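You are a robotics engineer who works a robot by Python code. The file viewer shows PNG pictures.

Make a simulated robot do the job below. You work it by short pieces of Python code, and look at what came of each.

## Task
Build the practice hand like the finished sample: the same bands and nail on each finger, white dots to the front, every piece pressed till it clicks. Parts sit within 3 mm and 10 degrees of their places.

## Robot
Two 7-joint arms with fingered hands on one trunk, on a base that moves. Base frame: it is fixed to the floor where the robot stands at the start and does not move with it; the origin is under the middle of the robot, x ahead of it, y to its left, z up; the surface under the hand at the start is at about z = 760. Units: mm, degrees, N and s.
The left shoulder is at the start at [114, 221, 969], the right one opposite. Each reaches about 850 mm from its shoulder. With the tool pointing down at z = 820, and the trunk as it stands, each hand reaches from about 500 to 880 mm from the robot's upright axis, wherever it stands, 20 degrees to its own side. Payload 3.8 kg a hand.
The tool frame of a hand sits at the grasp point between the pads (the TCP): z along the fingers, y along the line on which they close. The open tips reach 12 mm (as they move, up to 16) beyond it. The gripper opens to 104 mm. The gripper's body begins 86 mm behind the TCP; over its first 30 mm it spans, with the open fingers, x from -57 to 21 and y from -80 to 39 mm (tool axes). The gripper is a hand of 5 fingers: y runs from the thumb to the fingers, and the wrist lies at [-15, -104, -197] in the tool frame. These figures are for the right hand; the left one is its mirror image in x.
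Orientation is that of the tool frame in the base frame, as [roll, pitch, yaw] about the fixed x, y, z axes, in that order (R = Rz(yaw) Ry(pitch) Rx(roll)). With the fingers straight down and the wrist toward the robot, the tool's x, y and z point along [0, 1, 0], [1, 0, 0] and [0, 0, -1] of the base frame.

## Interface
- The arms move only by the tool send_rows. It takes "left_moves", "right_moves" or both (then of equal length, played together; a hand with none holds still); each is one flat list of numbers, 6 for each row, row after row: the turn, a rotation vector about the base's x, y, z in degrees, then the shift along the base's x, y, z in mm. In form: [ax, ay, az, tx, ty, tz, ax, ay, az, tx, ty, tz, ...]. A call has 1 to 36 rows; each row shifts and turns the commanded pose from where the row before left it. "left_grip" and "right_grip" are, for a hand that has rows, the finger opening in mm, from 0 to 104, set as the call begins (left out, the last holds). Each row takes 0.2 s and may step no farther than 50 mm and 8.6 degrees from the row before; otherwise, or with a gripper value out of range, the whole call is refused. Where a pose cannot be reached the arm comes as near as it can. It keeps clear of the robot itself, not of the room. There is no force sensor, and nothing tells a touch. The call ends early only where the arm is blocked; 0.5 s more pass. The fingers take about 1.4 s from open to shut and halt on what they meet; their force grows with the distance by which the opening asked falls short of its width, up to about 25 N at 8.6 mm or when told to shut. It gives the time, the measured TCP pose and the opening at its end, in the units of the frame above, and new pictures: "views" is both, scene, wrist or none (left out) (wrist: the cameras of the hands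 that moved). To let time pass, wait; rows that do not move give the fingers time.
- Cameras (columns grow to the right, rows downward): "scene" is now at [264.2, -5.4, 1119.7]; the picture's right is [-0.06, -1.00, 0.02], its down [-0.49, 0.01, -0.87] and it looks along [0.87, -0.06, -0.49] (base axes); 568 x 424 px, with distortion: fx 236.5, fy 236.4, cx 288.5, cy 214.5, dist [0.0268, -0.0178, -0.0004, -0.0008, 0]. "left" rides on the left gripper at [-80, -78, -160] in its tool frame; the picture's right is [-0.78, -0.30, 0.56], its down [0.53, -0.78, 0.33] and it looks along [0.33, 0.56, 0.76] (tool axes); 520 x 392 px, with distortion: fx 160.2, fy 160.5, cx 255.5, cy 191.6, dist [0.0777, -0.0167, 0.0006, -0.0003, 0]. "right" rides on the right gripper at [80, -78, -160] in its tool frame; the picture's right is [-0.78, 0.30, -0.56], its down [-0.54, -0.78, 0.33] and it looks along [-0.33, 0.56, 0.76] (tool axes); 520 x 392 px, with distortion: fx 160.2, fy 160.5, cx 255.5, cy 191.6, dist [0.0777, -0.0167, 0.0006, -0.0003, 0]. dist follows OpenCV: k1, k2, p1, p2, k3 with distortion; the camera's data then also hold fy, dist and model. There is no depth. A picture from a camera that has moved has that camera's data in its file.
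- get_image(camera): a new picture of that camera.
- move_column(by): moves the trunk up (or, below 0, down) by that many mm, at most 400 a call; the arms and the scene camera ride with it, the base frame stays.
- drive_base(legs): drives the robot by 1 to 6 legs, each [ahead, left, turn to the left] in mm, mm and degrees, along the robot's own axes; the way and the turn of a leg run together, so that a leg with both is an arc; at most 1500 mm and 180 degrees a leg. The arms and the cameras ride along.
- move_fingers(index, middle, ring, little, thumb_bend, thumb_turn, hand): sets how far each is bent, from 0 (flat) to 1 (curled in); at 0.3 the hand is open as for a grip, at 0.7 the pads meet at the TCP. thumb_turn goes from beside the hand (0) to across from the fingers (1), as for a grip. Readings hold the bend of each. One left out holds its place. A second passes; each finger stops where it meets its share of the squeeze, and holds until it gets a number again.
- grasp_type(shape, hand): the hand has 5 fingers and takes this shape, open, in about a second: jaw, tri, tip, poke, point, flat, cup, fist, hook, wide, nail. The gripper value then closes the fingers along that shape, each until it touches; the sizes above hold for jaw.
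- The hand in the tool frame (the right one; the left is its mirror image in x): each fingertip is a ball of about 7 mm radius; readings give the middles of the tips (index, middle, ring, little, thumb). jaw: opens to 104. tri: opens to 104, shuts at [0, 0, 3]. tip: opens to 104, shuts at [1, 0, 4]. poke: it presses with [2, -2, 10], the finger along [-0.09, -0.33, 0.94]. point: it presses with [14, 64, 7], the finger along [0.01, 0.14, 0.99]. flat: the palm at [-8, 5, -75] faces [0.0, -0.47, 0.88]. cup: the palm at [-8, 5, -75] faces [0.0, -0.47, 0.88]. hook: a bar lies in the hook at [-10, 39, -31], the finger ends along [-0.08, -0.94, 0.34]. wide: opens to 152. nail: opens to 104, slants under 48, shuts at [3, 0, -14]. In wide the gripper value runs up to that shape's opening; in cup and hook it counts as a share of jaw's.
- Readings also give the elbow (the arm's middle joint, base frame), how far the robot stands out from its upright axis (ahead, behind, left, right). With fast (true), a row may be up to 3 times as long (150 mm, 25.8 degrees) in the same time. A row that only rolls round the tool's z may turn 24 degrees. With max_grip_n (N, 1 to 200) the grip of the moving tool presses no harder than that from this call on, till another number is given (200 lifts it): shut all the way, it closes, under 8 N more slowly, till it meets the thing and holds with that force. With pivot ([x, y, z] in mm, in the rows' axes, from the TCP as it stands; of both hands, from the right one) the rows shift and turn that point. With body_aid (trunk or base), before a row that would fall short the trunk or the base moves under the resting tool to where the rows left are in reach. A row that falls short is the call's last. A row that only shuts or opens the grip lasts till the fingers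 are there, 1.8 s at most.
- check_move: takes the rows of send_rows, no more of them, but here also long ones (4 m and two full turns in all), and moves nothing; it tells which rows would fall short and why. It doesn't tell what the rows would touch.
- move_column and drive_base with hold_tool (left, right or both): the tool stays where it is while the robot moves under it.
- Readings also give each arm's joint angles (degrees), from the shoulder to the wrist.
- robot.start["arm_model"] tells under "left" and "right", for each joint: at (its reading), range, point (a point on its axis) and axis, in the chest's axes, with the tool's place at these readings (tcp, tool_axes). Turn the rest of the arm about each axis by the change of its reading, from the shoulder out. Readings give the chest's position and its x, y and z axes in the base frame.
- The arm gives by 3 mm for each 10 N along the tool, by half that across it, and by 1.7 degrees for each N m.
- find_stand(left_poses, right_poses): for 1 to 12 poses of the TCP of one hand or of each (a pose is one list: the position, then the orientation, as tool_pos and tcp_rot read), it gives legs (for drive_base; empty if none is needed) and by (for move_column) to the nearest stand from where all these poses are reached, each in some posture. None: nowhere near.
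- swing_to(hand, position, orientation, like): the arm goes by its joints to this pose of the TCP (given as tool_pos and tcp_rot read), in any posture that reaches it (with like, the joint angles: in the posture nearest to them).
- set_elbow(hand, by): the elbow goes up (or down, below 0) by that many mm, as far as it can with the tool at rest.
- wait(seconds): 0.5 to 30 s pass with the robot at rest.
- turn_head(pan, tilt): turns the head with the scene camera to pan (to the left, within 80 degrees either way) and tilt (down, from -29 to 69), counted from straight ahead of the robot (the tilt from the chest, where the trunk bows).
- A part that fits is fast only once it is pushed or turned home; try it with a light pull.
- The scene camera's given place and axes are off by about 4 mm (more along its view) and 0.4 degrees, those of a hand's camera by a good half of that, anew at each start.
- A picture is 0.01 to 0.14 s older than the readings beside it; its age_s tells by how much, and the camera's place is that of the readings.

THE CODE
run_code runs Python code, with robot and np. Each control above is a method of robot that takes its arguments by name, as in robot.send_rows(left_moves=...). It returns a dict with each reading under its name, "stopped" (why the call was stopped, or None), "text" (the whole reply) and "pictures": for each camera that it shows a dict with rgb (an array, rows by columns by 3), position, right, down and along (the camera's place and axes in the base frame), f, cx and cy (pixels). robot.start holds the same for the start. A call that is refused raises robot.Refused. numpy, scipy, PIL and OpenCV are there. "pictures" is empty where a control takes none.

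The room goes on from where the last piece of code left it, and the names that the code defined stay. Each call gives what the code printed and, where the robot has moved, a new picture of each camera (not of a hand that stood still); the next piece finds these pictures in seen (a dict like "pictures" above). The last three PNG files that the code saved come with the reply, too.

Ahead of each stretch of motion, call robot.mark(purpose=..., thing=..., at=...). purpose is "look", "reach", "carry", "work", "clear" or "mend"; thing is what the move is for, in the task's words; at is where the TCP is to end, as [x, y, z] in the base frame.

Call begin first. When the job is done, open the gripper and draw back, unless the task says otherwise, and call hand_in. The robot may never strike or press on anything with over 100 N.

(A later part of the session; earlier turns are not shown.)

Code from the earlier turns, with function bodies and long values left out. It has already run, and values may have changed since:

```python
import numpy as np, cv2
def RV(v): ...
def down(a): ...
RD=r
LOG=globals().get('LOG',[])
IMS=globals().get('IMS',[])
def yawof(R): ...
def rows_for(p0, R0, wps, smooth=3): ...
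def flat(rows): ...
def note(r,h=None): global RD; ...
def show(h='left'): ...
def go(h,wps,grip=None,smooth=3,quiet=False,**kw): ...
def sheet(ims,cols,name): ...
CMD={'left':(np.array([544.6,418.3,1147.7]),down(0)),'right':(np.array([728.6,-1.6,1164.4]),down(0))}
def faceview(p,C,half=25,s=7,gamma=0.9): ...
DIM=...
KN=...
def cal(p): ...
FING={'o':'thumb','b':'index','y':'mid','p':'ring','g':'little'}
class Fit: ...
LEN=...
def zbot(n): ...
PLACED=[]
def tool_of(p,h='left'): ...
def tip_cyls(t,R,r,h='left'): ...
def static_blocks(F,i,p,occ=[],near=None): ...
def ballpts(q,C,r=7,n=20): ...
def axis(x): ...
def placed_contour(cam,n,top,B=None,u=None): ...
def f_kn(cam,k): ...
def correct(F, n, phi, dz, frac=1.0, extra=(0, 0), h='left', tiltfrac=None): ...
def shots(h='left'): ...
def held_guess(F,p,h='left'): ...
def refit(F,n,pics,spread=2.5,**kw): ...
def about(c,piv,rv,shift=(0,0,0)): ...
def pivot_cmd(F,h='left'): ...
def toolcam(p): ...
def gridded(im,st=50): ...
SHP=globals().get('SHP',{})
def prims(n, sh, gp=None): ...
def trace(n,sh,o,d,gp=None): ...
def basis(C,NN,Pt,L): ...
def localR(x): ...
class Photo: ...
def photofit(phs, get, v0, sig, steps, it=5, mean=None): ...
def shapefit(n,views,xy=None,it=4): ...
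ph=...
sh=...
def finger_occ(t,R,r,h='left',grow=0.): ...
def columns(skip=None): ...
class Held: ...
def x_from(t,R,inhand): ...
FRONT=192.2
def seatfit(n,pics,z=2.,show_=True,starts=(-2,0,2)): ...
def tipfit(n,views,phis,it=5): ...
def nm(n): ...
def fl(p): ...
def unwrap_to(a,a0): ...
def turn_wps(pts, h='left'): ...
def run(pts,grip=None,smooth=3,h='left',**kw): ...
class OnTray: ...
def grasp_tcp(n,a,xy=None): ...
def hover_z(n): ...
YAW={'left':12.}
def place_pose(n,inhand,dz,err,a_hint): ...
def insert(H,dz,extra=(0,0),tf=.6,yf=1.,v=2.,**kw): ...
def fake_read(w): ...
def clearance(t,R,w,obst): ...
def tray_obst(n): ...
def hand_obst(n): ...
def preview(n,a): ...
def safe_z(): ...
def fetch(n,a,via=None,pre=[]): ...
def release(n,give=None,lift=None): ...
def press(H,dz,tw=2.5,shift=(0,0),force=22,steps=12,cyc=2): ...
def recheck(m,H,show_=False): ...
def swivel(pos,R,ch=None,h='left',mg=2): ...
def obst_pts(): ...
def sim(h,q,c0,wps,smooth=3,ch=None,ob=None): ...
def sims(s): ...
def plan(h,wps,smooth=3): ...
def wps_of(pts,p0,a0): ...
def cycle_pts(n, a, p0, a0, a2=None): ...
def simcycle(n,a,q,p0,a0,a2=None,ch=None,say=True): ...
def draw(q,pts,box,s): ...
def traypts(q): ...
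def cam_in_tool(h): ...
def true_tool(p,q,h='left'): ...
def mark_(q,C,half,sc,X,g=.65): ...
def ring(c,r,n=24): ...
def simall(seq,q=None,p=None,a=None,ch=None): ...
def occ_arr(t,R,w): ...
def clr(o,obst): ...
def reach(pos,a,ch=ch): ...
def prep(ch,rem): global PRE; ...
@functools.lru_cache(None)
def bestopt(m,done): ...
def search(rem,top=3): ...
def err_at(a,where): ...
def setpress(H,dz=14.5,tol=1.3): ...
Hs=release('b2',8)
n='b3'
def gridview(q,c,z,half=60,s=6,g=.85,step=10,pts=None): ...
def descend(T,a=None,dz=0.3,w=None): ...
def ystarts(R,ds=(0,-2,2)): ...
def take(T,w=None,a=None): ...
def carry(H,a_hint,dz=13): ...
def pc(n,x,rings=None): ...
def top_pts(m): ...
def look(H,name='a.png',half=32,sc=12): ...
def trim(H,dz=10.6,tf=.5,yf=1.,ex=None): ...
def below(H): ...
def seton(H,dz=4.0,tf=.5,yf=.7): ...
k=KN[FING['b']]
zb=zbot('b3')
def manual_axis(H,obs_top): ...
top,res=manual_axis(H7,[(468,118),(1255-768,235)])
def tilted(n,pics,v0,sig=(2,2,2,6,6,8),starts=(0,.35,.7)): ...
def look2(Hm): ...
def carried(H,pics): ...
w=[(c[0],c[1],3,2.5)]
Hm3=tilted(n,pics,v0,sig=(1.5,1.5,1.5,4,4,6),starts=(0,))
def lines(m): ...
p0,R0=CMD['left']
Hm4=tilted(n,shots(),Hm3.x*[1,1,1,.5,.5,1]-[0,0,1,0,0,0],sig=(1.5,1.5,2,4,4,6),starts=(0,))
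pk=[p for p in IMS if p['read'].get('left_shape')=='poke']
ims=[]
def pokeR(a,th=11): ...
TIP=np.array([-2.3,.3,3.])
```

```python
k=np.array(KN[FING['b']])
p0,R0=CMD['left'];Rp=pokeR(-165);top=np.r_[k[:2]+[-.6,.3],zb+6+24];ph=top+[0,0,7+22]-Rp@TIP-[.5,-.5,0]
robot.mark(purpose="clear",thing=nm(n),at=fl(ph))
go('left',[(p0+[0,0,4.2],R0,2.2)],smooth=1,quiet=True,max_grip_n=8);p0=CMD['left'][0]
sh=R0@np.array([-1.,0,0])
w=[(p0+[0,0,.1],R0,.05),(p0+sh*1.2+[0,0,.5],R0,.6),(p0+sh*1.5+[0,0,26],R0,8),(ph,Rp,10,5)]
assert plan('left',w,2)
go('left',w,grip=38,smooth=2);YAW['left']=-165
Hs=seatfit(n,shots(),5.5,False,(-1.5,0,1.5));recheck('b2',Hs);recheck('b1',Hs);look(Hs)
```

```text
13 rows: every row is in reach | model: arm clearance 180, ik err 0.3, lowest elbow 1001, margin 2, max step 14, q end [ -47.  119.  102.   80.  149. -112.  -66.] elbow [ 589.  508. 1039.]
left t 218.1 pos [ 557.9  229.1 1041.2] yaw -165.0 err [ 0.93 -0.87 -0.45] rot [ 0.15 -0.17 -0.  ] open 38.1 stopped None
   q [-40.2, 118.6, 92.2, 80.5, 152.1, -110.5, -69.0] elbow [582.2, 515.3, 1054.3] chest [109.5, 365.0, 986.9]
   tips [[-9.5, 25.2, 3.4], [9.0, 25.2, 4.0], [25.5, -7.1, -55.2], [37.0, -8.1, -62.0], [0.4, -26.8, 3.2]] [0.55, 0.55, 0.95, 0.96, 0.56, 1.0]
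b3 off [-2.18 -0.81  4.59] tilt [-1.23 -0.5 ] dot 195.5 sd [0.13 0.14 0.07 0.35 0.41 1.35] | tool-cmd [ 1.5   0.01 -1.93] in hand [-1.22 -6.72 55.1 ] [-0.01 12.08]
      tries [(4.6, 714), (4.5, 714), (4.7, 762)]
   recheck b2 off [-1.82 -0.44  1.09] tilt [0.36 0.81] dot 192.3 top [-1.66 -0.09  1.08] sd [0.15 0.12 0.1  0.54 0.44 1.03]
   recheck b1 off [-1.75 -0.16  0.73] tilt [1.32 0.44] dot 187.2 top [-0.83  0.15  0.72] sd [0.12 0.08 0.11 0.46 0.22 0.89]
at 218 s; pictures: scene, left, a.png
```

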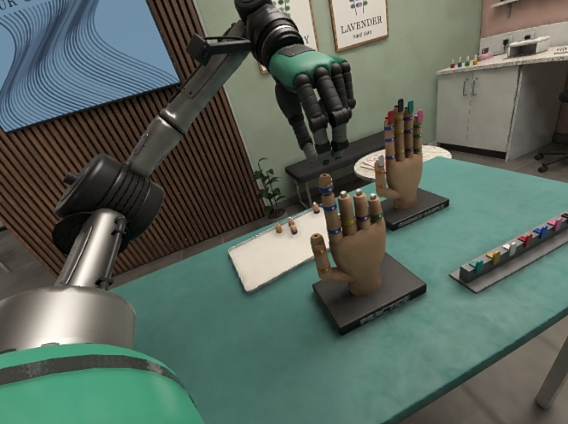

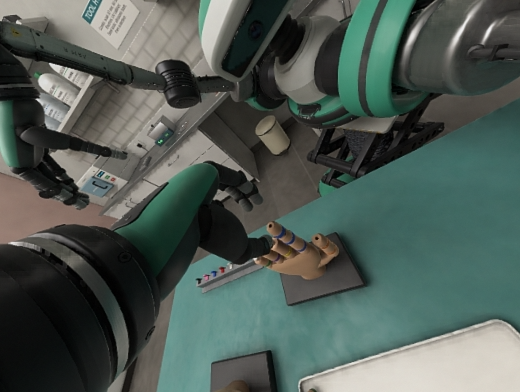

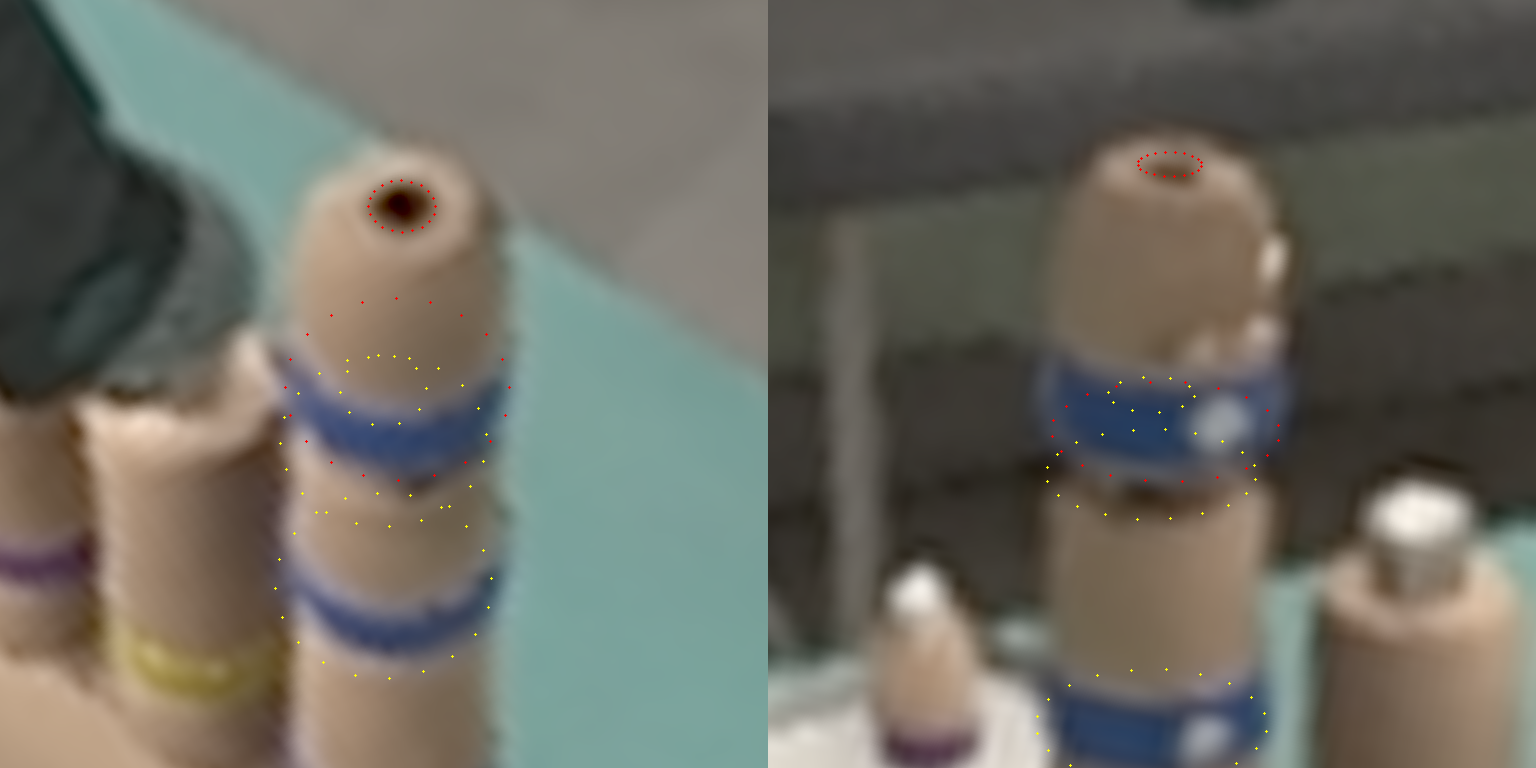

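```python
src='''
def poke_over(H,gap=3.,lead=.5):
    n=H.n;top=H.x[:3]+axis(H.x)*LEN[n];p0,R0=CMD['left'];fr=R0[:,1]*[1,1,0]
    tn=top+fr*lead+[0,0,7+gap]-H.R@TIP;c=H.cmd[0]+tn-H.t
    robot.mark(purpose="work",thing="press on the "+nm(n),at=fl(c-[0,0,gap+H.off[2]]))
    r=robot.grasp_type(shape='poke',hand='left');note(r,'left')
    w=[(np.r_[c[:2],c[2]+8],R0,5),(c,R0,3)];assert plan('left',w,2);go('left',w,smooth=2)
    return poke_look(H)
def poke_look(H,z=None,starts=(0,)):
    n=H.n;x0=H.x.copy()
    if z is not None: x0[2]=zbot(n)+z
    Hp=Held(n,shots(),x0=x0,sig=(1.5,1.5,3,3,3,6),starts=[np.array([0,0,d,0,0,0]) for d in starts]);top=Hp.x[:3]+axis(Hp.x)*LEN[n];tip=Hp.t+Hp.R@np.array(RD['left_fingertips'][0])
    print('   finger over the top',tip-top);C=top
    sheet([mark_(q,C,32,12,np.vstack([pc(n,Hp.x),ballpts(q,tip)])) for q in Hp.Q],2,'a.png');return Hp
def finger_occ(t,R,r,h='left',grow=0.):
    T_=np.array(r[h+'_fingertips']);o=[]
    for j in {'tri':(0,1,4),'poke':(0,)}.get(r[h+'_shape'],(0,4)):
        x=T_[j];sg=-1 if j==4 else 1
        ch=[(-.5,3,6.5),(1.5,-1,8.3),(5,-5,9.3),(9,-11,10),(13,-18,11),(18,-27,13),(24,-40,15),(28,-55,17)] if j==4 else [(-1,2,6.5),(2,-2,7.5),(7,-7,8.5),(13,-12,9.5),(20,-22,10),(27,-35,10),(32,-50,11)]
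        for dy,dz,rad in ch:
            c=t+R@(x+[0,sg*dy,dz]);rad+=grow;o.append((c[0],c[1],c[2]-rad*.72,c[2]+rad*.72,rad))
    return o
'''
open('lib21.py','w').write(src);exec(src)
Hp=poke_over(Hs,5.)
```

```text
6 rows: every row is in reach | model: arm clearance 180, ik err 0.0, lowest elbow 1046, margin 5, max step 1, q end [ -42.  117.   92.   83.  152. -108.  -70.] elbow [ 585.  521. 1046.]
left t 221.3 pos [ 554.3  225.7 1024.8] yaw -165.0 err [ 0.9  -2.29 -0.56] rot [ 0.03 -0.1   0.  ] open 0.0 stopped None
   q [-41.4, 117.3, 91.3, 83.2, 151.5, -108.3, -70.2] elbow [585.1, 521.0, 1045.8] chest [109.6, 365.0, 986.9]
   tips [[-2.6, 1.0, 3.1], [8.5, -3.8, -46.8], [24.3, -6.6, -55.1], [36.8, -9.6, -61.8], [-5.2, -3.2, -41.4]] [0.71, 0.93, 0.95, 0.96, 1.0, 1.0]
b3 off [-1.89 -1.77  5.37] tilt [-2.95  0.33] dot 192.2 sd [0.19 0.16 0.11 0.65 0.6  1.17] | tool-cmd [ 1.7  -2.51 -2.07] in hand [-3.82 -7.83 37.35] [-1.14 13.46]
      tries [(5.3, 709)]
   finger over the top [-0.59 -1.93 11.13]
at 221 s; pictures: scene, left, a.png
```

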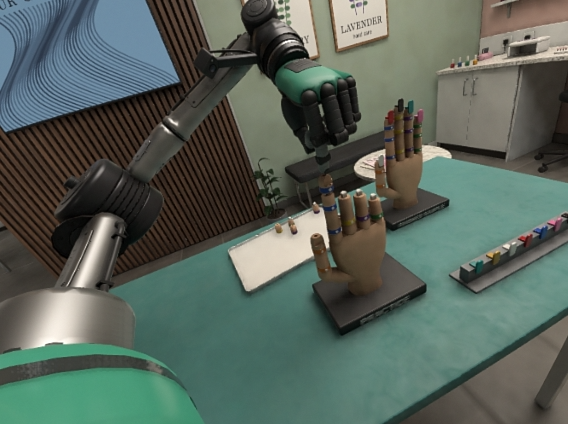

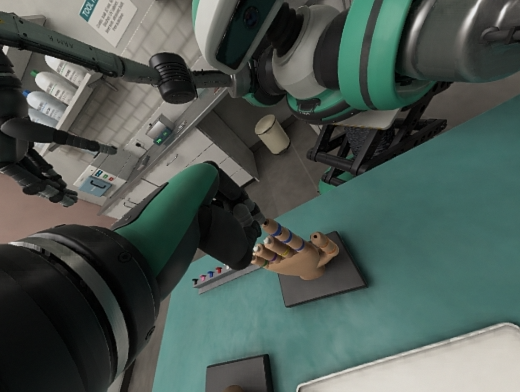

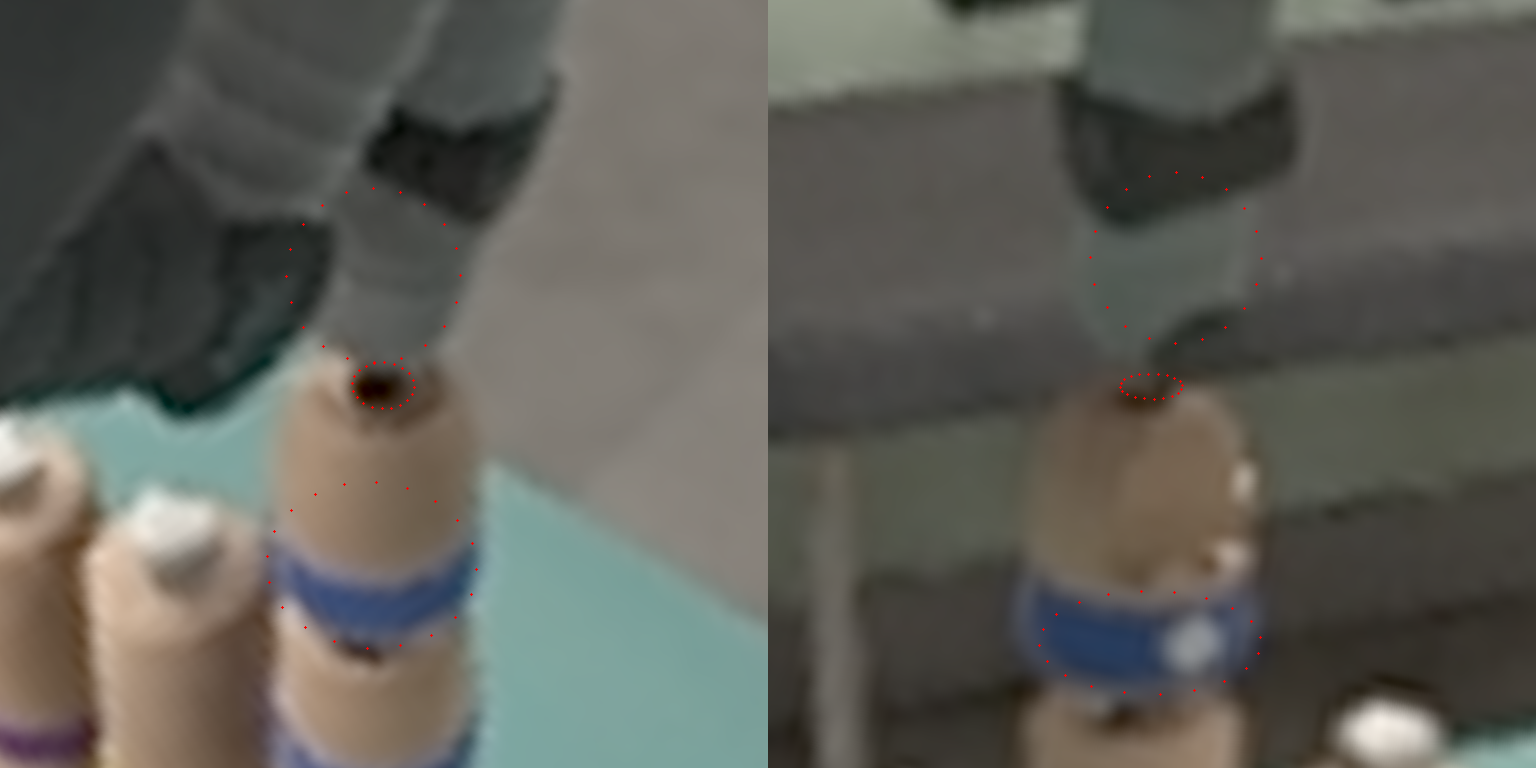

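```python
p0,R0=CMD['left']
go('left',[(p0+[.7,1.1,-1.2],R0,1.5),(p0+[.7,1.3,-17.5],R0,2)],smooth=2)
Hq=poke_look(Hs,.8,(0,2));recheck('b2',Hq);recheck('b1',Hq)
```

```text
clock: 223.9
left_tool_pos: [550.1, 229.2, 1019.2]
left_tcp_rot: [168.7, -0.5, -75.2]
left_opening: 0.0
left_shape: poke
left_bend: [0.72, 0.93, 0.95, 0.96, 1.0, 1.0]
left_fingertips: [[-2.4, -1.8, 2.4], [8.5, -3.8, -46.8], [24.3, -6.6, -55.1], [36.8, -9.6, -61.8], [-5.2, -3.2, -41.4]]
left_joint angles: [-41.9, 116.0, 90.7, 84.6, 151.7, -107.3, -71.2]
left_elbow: [585.0, 525.3, 1042.6]
right_tool_pos: [440.6, -51.2, 1165.4]
right_tcp_rot: [-179.9, -0.1, 39.0]
right_opening: 103.7
right_shape: jaw
right_bend: [0.3, 0.3, 0.3, 0.3, 0.3, 0.97]
right_fingertips: [[5.7, 57.9, 3.2], [-11.3, 59.1, 4.2], [-28.3, 58.9, 0.2], [-42.8, 57.5, -18.4], [-0.8, -59.4, 1.9]]
right_joint angles: [146.0, 4.0, -68.0, 49.5, -106.3, 104.9, -137.0]
right_elbow: [113.5, 18.1, 1147.6]
left joints allow a turn about the tool's z of: [20.0, -220.0]
trunk travel left (down, up): [-79.0, 378.0]
robot x, y, heading: [65.3, 425.5, -50.7]
stands out: [682.0, 355.0, 530.0, 338.0]
chest position: [107.8, 365.6, 987.5]
chest axes: [[0.5873, -0.7242, -0.3615], [0.7771, 0.6294, 0.0017], [0.2263, -0.2819, 0.9324]]
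head pan, tilt: [46.1, 14.0]
Traceback (most recent call last):
  File "code134", line 2, in <module>
    go('left',[(p0+[.7,1.1,-1.2],R0,1.5),(p0+[.7,1.3,-17.5],R0,2)],smooth=2)
    ~~^^^^^^^^^^^^^^^^^^^^^^^^^^^^^^^^^^^^^^^^^^^^^^^^^^^^^^^^^^^^^^^^^^^^^^
RuntimeError: stopped or short
at 224 s; pictures: scene, right, left
```

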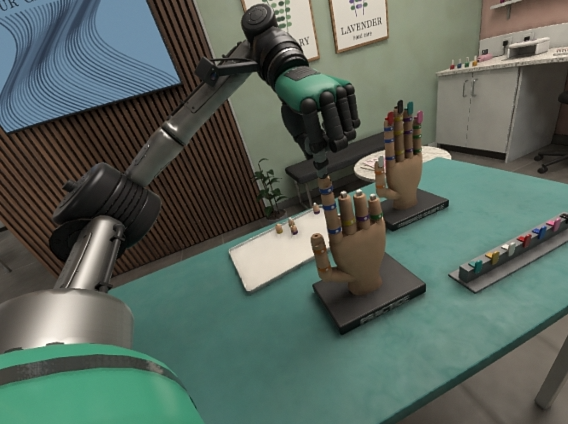

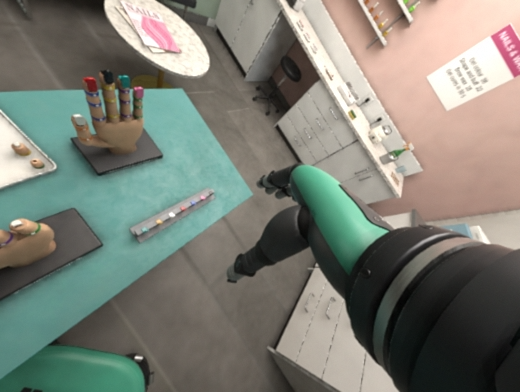

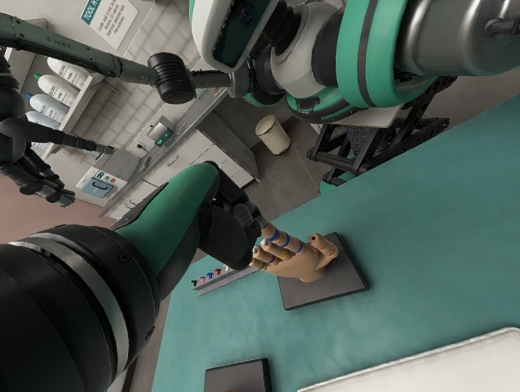

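```python
show();Hq=poke_look(Hs,.8,(0,2));recheck('b2',Hq);recheck('b1',Hq)
sheet([mark_(q,np.r_[k[:2],zb],44,8,np.vstack([lines('b1'),lines('b2'),lines('b3')])) for q in Hq.Q],2,'b.png')
```

```text
left t 223.9 pos [ 550.1  229.2 1019.2] yaw -165.3 err [-4.   -0.09 11.34] rot [-0.56  0.16 -0.2 ] open 0.0 stopped None
   q [-41.9, 116.0, 90.7, 84.6, 151.7, -107.3, -71.2] elbow [585.0, 525.3, 1042.6] chest [107.8, 365.6, 987.5]
   tips [[-2.4, -1.8, 2.4], [8.5, -3.8, -46.8], [24.3, -6.6, -55.1], [36.8, -9.6, -61.8], [-5.2, -3.2, -41.4]] [0.72, 0.93, 0.95, 0.96, 1.0, 1.0]
b3 off [ 1.64 -1.04  4.61] tilt [-4.2   4.03] dot 179.4 sd [0.27 0.27 0.2  0.98 0.93 2.67] | tool-cmd [-2.28 -0.3   9.28] in hand [  0.35 -12.6   30.95] [-4.59 13.7 ]
      tries [(0.7, 1021), (4.6, 865)]
   finger over the top [-4.04 -0.19  5.98]
   recheck b2 off [2.88 0.85 2.28] tilt [5.76 0.26] dot 196.8 top [5.39 0.96 2.16] sd [0.13 0.11 0.09 0.46 0.42 0.94]
   recheck b1 off [-2.48 -0.31  1.86] tilt [8.24 1.88] dot 189.2 top [3.23 0.99 1.42] sd [0.11 0.07 0.11 0.35 0.22 0.86]
at 225 s; pictures: a.png, b.png
```

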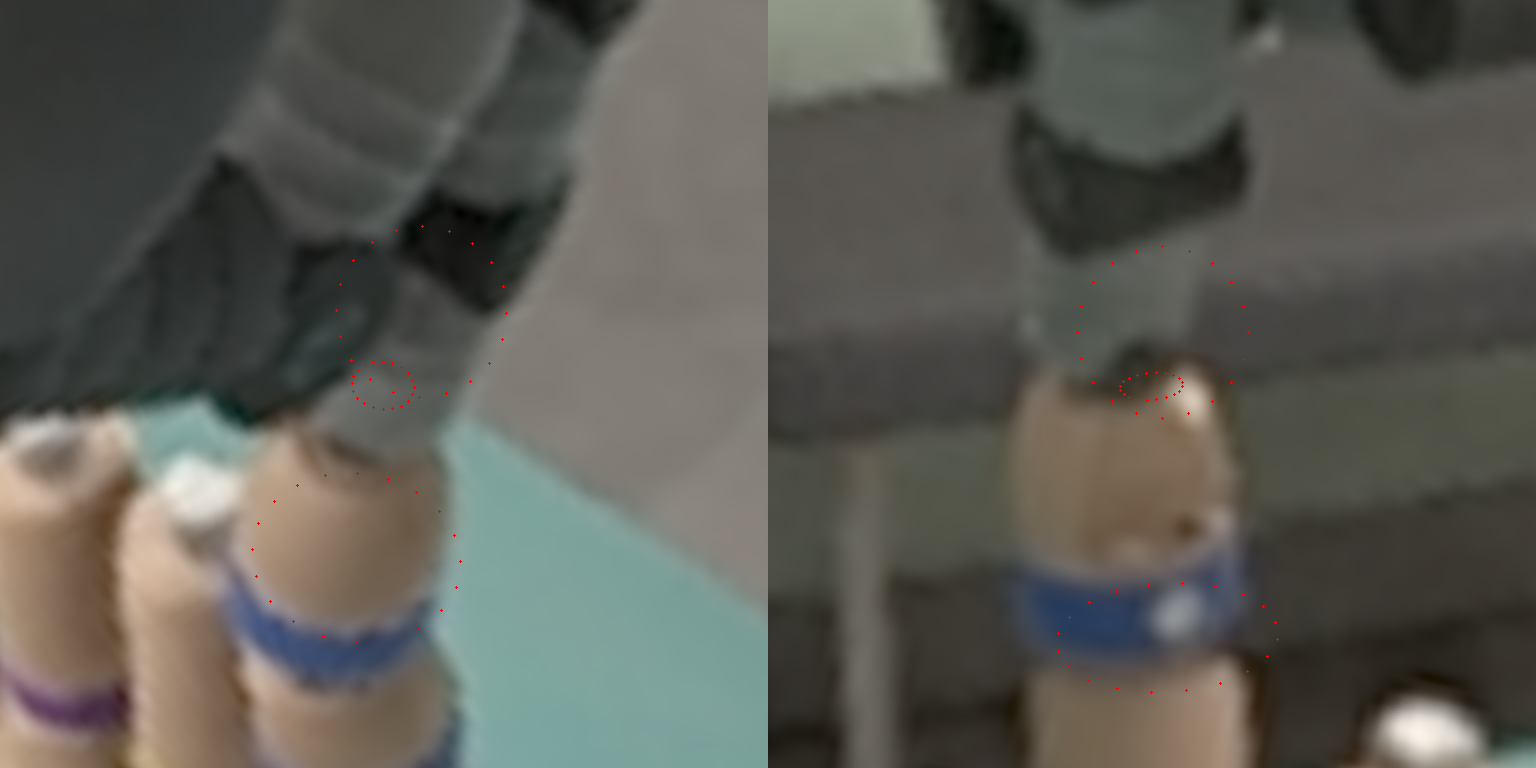

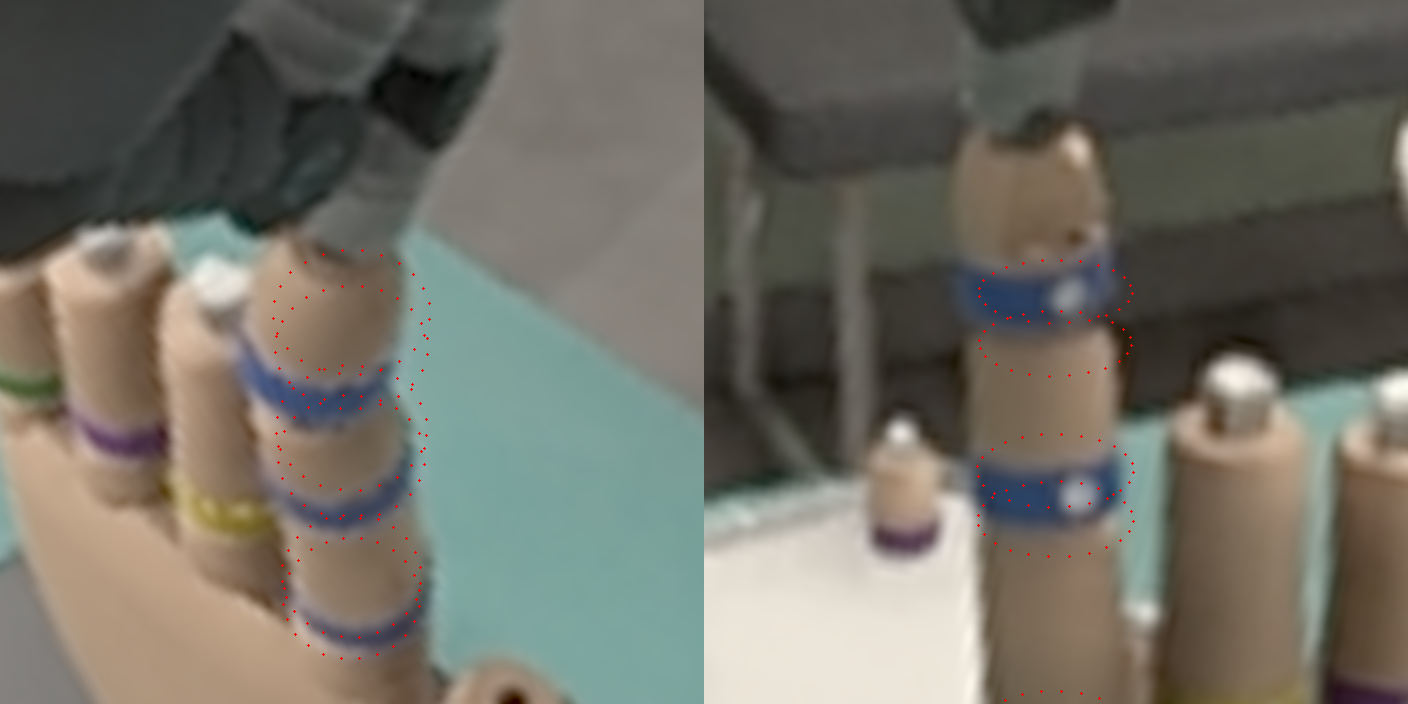

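```python
p0,R0=CMD['left'];robot.mark(purpose="mend",thing="blue column, bowed under the press",at=fl(p0+[0,0,20]))
go('left',[(p0+[0,0,20],R0,3)],smooth=2)
Hr=poke_look(Hs,4.5,(0,));recheck('b2',Hr);recheck('b1',Hr)
sheet([mark_(q,np.r_[k[:2],zb-22],64,6,np.vstack([lines('b1'),lines('b2'),lines('b3')])) for q in Hq.Q+Hr.Q],2,'b.png')
```

```text
left t 226.6 pos [ 555.5  228.1 1028.1] yaw -165.1 err [ 1.4  -1.19  0.24] rot [-0.05 -0.22 -0.1 ] open 0.0 stopped None
   q [-40.5, 117.4, 90.6, 82.8, 151.9, -108.6, -70.1] elbow [584.3, 522.5, 1049.1] chest [110.1, 364.8, 986.8]
   tips [[-2.7, 1.0, 3.9], [8.5, -3.8, -46.8], [24.3, -6.6, -55.1], [36.8, -9.6, -61.8], [-5.2, -3.2, -41.4]] [0.71, 0.93, 0.95, 0.96, 1.0, 1.0]
b3 off [ 1.   -1.46  4.18] tilt [-7.1  4.2] dot 186.5 sd [0.22 0.19 0.13 0.72 0.69 1.5 ] | tool-cmd [ 1.84 -0.81 -1.95] in hand [-0.73 -9.91 40.83] [-5.84 16.44]
      tries [(4.1, 1062)]
   finger over the top [-1.08 -0.81 14.38]
   recheck b2 off [0.85 0.15 1.6 ] tilt [ 2.78 -1.34] dot 199.8 top [ 2.07 -0.43  1.56] sd [0.13 0.11 0.1  0.44 0.42 0.98]
   recheck b1 off [-1.62  0.08  0.91] tilt [ 3.89 -0.56] dot 189.4 top [ 1.09 -0.31  0.82] sd [0.13 0.09 0.12 0.5  0.26 1.1 ]
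at 227 s; pictures: scene, left, a.png, b.png
```

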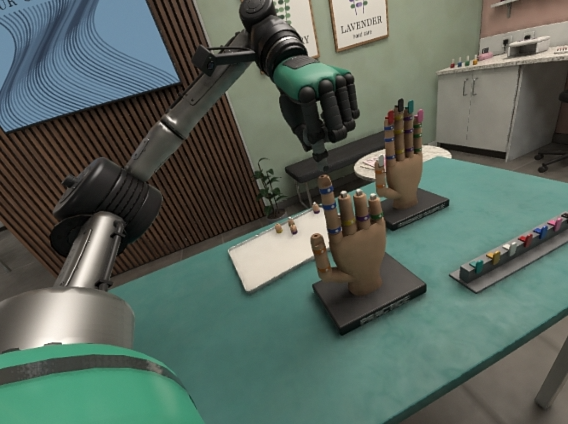

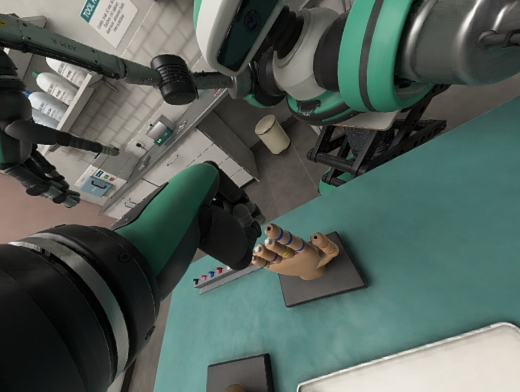

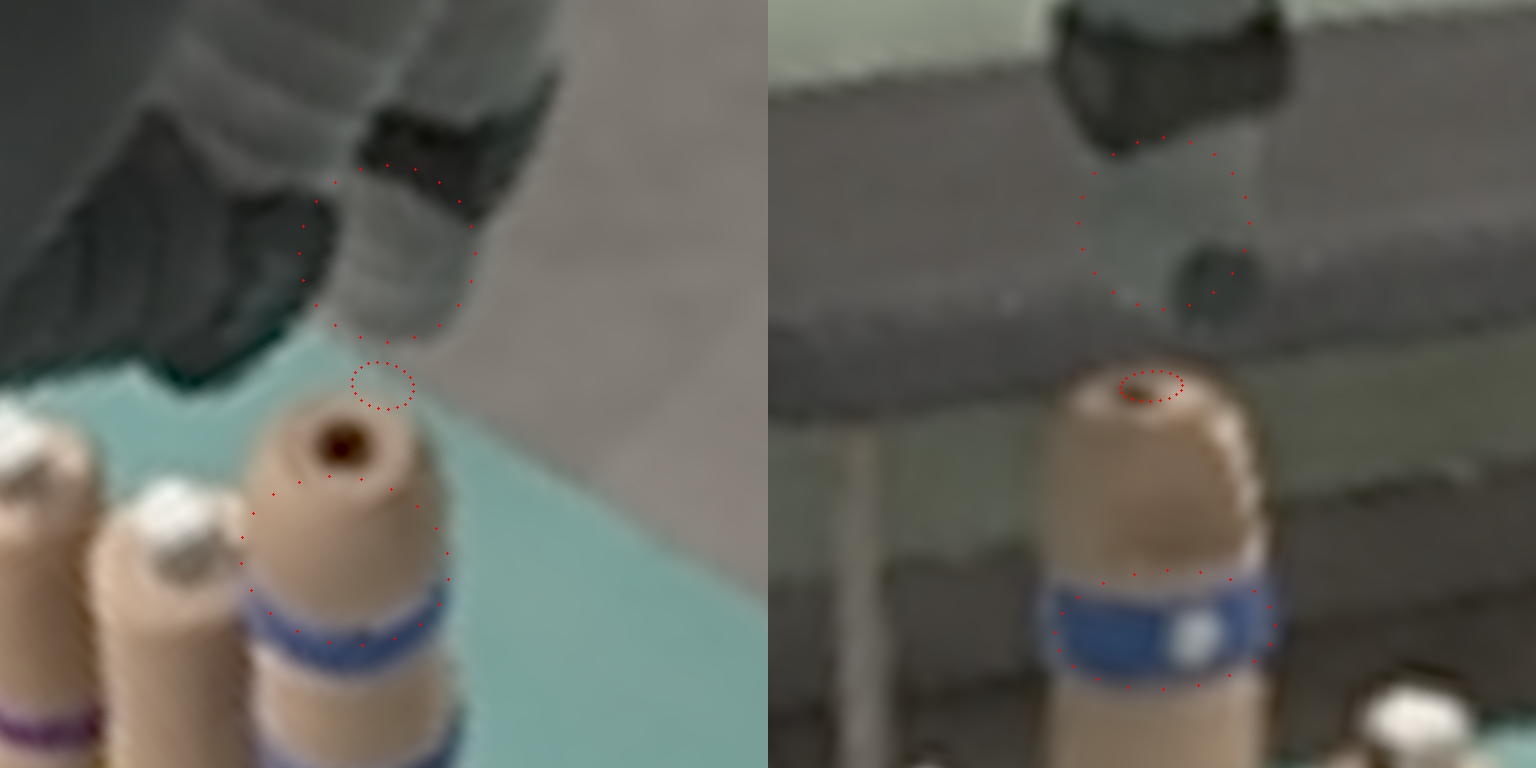

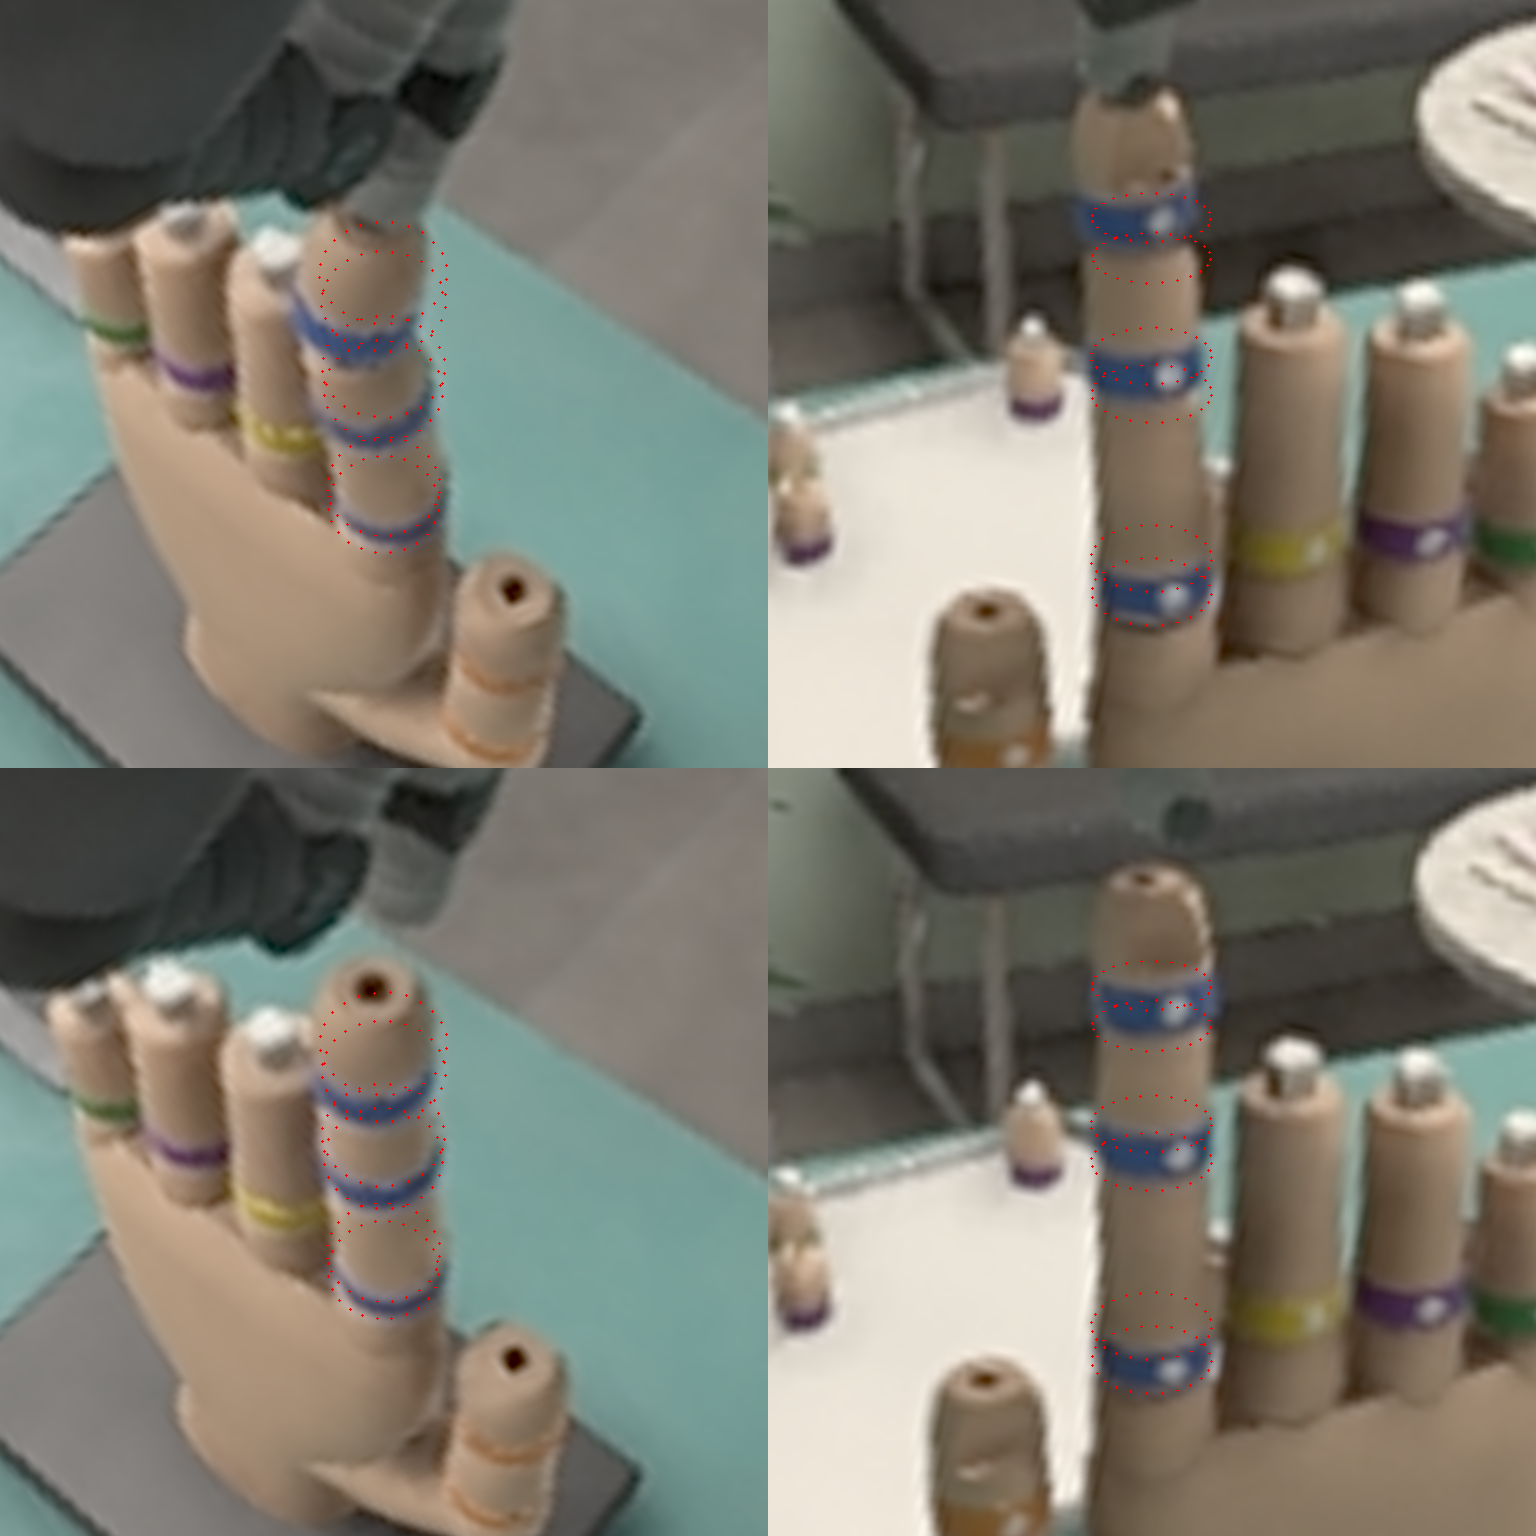

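```python
src='''
def chainfit(f,H,lean=(0,0),it=7,say=True,ms=None):
    ms=ms or sorted(set([m for m in PLACED if m[0]==f]+([H.n] if H.n[0]==f else [])));k=np.array(KN[FING[f]]);out={};B=np.r_[k[:2]+[-.6,0],k[2]+.7];tl=np.array(lean,float)
    fo=finger_occ(H.t,H.R,H.pics[0]['read'],H.h)
    for m in ms:
        x0=np.r_[B,tl,FRONT];ab=[];b=B+axis(x0)*LEN[m]
        for j in ms:
            if j>m: ab.append((b[0],b[1],b[2],b[2]+LEN[j]+(7 if j[1]!='3' else 0),DIM[j][0]+1));b=b+axis(x0)*LEN[j]
        phs=[Photo(q,m,x0,SHP[m],fo+columns(FING[f])+ab) for q in H.Q];phs=[p for p in phs if p.m.sum()>60]
        v,sd,c=photofit(phs,lambda v,k_:(v,SHP[m],None),x0,(1.5,1.5,1.5,2,2,6),[.3,.3,.4,.8,.8,3],it);top=v[:3]+axis(v)*LEN[m];out[m]=v
        if say: print('   ',m,'foot',v[:3]-[k[0],k[1],zbot(m)],'tilt',v[3:5],'dot %.1f'%v[5],'top',top-[k[0],k[1],zbot(m)+LEN[m]],'cost %.2f'%(c/sum(p.m.sum() for p in phs)))
        B=top;tl=.5*tl+.5*v[3:5]
    return out
'''
open('lib22.py','w').write(src);exec(src)
print('before poke');o0=chainfit('b',Hs)
print('loaded');o1_=chainfit('b',Hq,(6,1))
print('now');o2=chainfit('b',Hr,(3,0))
for f in 'ypg': chainfit(f,Hr)
sheet([mark_(q,np.r_[k[:2],zb-15],56,7,np.vstack([pc(m,v) for m,v in o.items()])) for Hh,o in((Hq,o1_),(Hr,o2)) for q in Hh.Q],2,'b.png')
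```

```text
before poke
    b1 foot [-1.74 -0.16  0.77] tilt [1.13 0.51] dot 187.1 top [-0.95  0.19  0.76] cost 0.67
    b2 foot [-1.68 -0.47  1.17] tilt [-0.65  1.25] dot 192.3 top [-1.97  0.07  1.17] cost 0.84
    b3 foot [-2.44 -1.13  4.4 ] tilt [-0.74  0.09] dot 192.6 top [-2.75 -1.09  4.4 ] cost 0.83
loaded
    b1 foot [-2.37 -0.18  1.92] tilt [7.46 1.51] dot 189.0 top [2.81 0.86 1.57] cost 0.90
    b2 foot [2.53 0.64 2.06] tilt [8.37 1.19] dot 194.6 top [6.17 1.15 1.79] cost 0.71
    b3 foot [4.79 0.31 3.08] tilt [10.66  7.9 ] dot 191.8 top [9.22 3.58 2.44] cost 1.25
now
    b1 foot [-1.55  0.13  0.98] tilt [ 3.6  -0.65] dot 189.6 top [ 0.96 -0.31  0.9 ] cost 0.82
    b2 foot [0.88 0.13 1.63] tilt [ 3.13 -1.4 ] dot 199.7 top [ 2.25 -0.48  1.58] cost 0.89
    b3 foot [ 1.65 -0.73  1.29] tilt [3.59 4.38] dot 192.4 top [3.16 1.12 1.17] cost 0.92
    y1 foot [-1.37  0.52  0.44] tilt [ 0.44 -0.36] dot 198.6 top [-1.02  0.24  0.44] cost 0.92
    p1 foot [-1.1   0.41  0.72] tilt [0.3  0.28] dot 191.1 top [-0.88  0.62  0.72] cost 1.00
    g1 foot [-0.97  0.52  1.54] tilt [1.67 2.56] dot 194.1 top [-0.01  2.    1.49] cost 1.01
at 227 s; pictures: b.png
```

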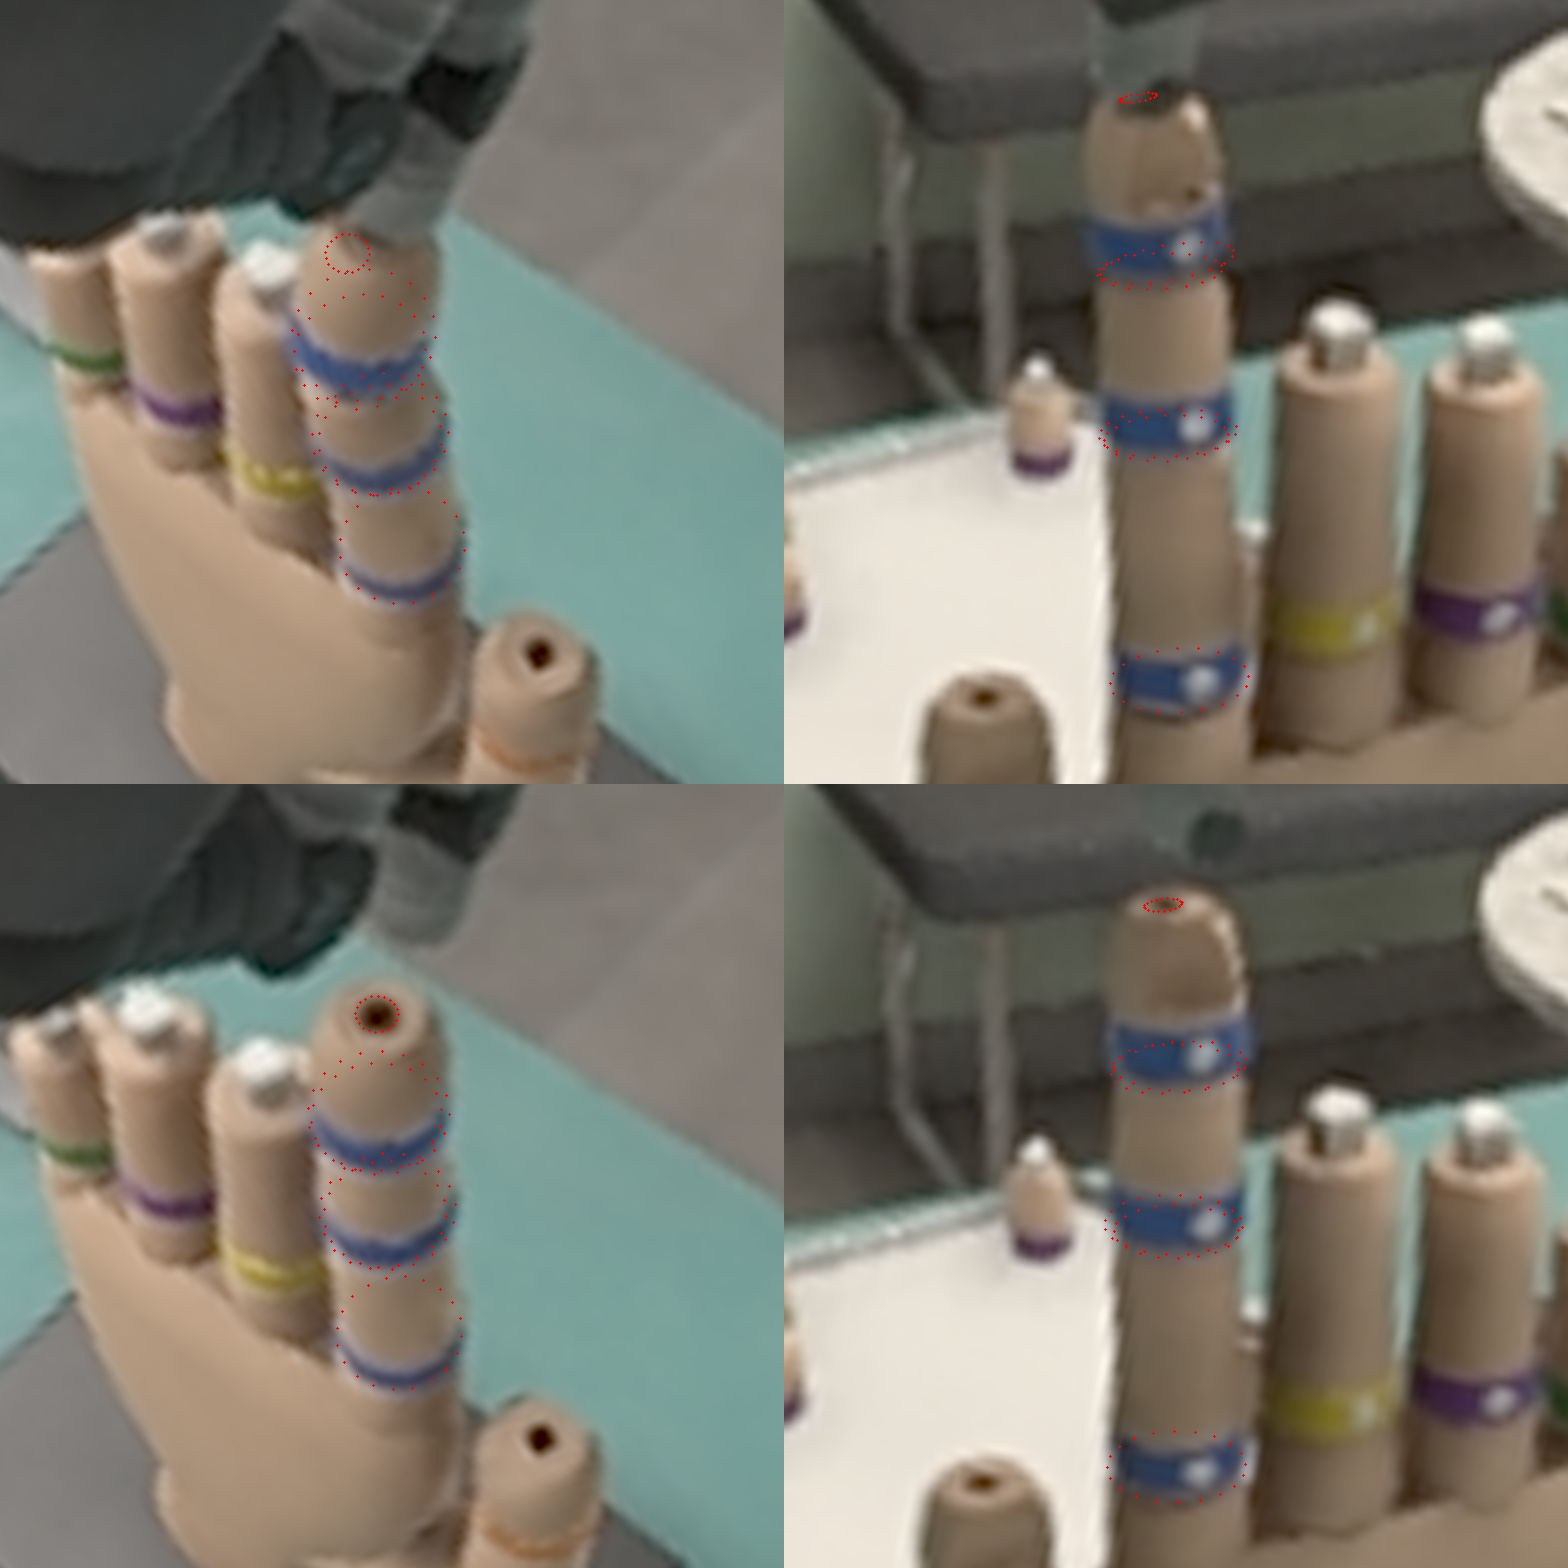

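```python
s_="""
def go(h,wps,grip=None,smooth=3,quiet=False,tol=12,**kw):
    rows,pp,rr=rows_for(*CMD[h],wps,smooth)
    for s in range(0,len(rows),36):
        a={h+'_moves':flat(rows[s:s+36])}
        if grip is not None and s==0: a[h+'_grip']=float(grip)
        r=robot.send_rows(**a,**kw)
        e=min(s+36,len(rows));CMD[h]=(pp[e].copy(),rr[e].copy());note(r,h)
        if r['stopped'] or np.linalg.norm(np.array(r[h+'_tool_pos'])-pp[e])>tol:
            print(r['text']);raise RuntimeError('stopped or short')
    if not quiet: show(h)
    return r
def colview(f,Hh,o,name='a.png',tip=True,half=48,sc=8):
    m=max(o);v=o[m];top=v[:3]+axis(v)*LEN[m];tp=Hh.t+Hh.R@TIP;k=KN[FING[f]]
    if tip: print('   finger over the top',tp-top)
    nom=np.vstack([ring([k[0],k[1],zbot(j)+.7],SHP[j][0],20) for j in o]);ims=[]
    for q in Hh.Q:
        C=top-[0,0,22];im=mark_(q,C,half,sc,np.vstack([pc(j,x) for j,x in o.items()]+([ballpts(q,tp)] if tip else [])));ims.append(im)
    sheet(ims,2,name);return top
class View:
    # localised pictures without a fitted piece
    def __init__(s,pics,n,h='left',skip=None):
        s.n=n;s.h=h;s.pics=pics;s.Q=[];t,R=tool_of(pics[0],h);P0=list(PLACED)
        PLACED[:]=[m for m in P0 if m[0]!=skip]
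        try:
            for p in pics:
                F=Fit();i=F.view(p);k=KN[FING[skip or n[0]]];ex=[(k[0],k[1],k[2]-3,k[2]+100,15)] if skip else []
                static_blocks(F,i,p,tip_cyls(t,R,p['read'],h)+ex);F.solve((1.5,1.2,1,.8,.7,.7));s.Q.append(F.cam(0))
        finally: PLACED[:]=P0
        s.t,s.R=true_tool(pics[0],s.Q[0],h);s.cmd=pics[0]['cmd'][h];print('   tool-cmd',s.t-s.cmd[0])
"""
open('lib23.py','w').write(s_);exec(s_)
TIP=np.array([-2.5,1.5,5.2])
Vr=View(Hr.pics,'b3',skip='b');o2=chainfit('b',Vr,(3,0));chainfit('y',Vr);top=colview('b',Vr,o2,'b.png')
R1=pokeR(-162,22);tn=top+[0,0,7]-(R1@Vr.cmd[1].T@Vr.R)@TIP;c=Vr.cmd[0]+tn-Vr.t
robot.mark(purpose="mend",thing="blue column, to be set upright and pressed",at=fl(c))
w=[(c+[0,0,5],R1,3,4),(c-[0,0,2.5],R1,2)];assert plan('left',w,2);go('left',w,smooth=2);YAW['left']=-162
V1=View(shots(),'b3',skip='b');o3_=chainfit('b',V1,(3,0));chainfit('y',V1);top=colview('b',V1,o3_)
```

```text
tool-cmd [ 1.51 -1.44 -0.95]
    b1 foot [-2.13 -0.16  1.69] tilt [ 4.36 -0.44] dot 188.5 top [ 0.9  -0.47  1.58] cost 0.78
    b2 foot [ 0.43 -0.4   2.23] tilt [ 2.83 -1.29] dot 196.8 top [ 1.66 -0.96  2.2 ] cost 0.78
    b3 foot [ 1.11 -1.37  1.86] tilt [3.67 4.26] dot 189.4 top [2.66 0.43 1.74] cost 0.83
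    y1 foot [-1.44  0.05  0.88] tilt [-0.03 -0.09] dot 197.0 top [-1.47 -0.01  0.88] cost 0.88
   finger over the top [-6.72 -1.95 16.38]
8 rows: every row is in reach | model: arm clearance 182, ik err 0.1, lowest elbow 1029, margin 5, max step 2, q end [ -45.  113.   90.   82.  159. -105.  -72.] elbow [ 586.  537. 1029.]
left t 228.3 pos [ 563.3  230.2 1016.9] yaw -162.1 err [ 1.57 -1.47  1.48] rot [ 0.03 -0.41 -0.1 ] open 0.0 stopped None
   q [-44.5, 113.5, 89.6, 81.6, 158.8, -105.6, -72.4] elbow [586.8, 533.8, 1030.8] chest [109.9, 364.9, 986.9]
   tips [[-2.7, 1.0, 3.9], [8.5, -3.8, -46.8], [24.3, -6.6, -55.1], [36.8, -9.6, -61.8], [-5.2, -3.2, -41.4]] [0.71, 0.93, 0.95, 0.96, 1.0, 1.0]
   tool-cmd [-0.01 -2.21 -0.04]
    b1 foot [-2.73 -0.43  2.73] tilt [3.12 0.73] dot 187.1 top [-0.56  0.08  2.67] cost 0.77
    b2 foot [-0.61 -1.22  3.18] tilt [1.02 1.97] dot 190.6 top [-0.16 -0.37  3.16] cost 0.90
    b3 foot [ 0.12 -1.11  3.2 ] tilt [1.23 2.56] dot 190.1 top [ 0.64 -0.03  3.18] cost 0.64
    y1 foot [-2.02  0.26  1.75] tilt [-0.54 -0.15] dot 195.8 top [-2.45  0.15  1.75] cost 0.95
   finger over the top [ 0.52 -0.3   3.97]
at 228 s; pictures: scene, left, b.png, a.png
```

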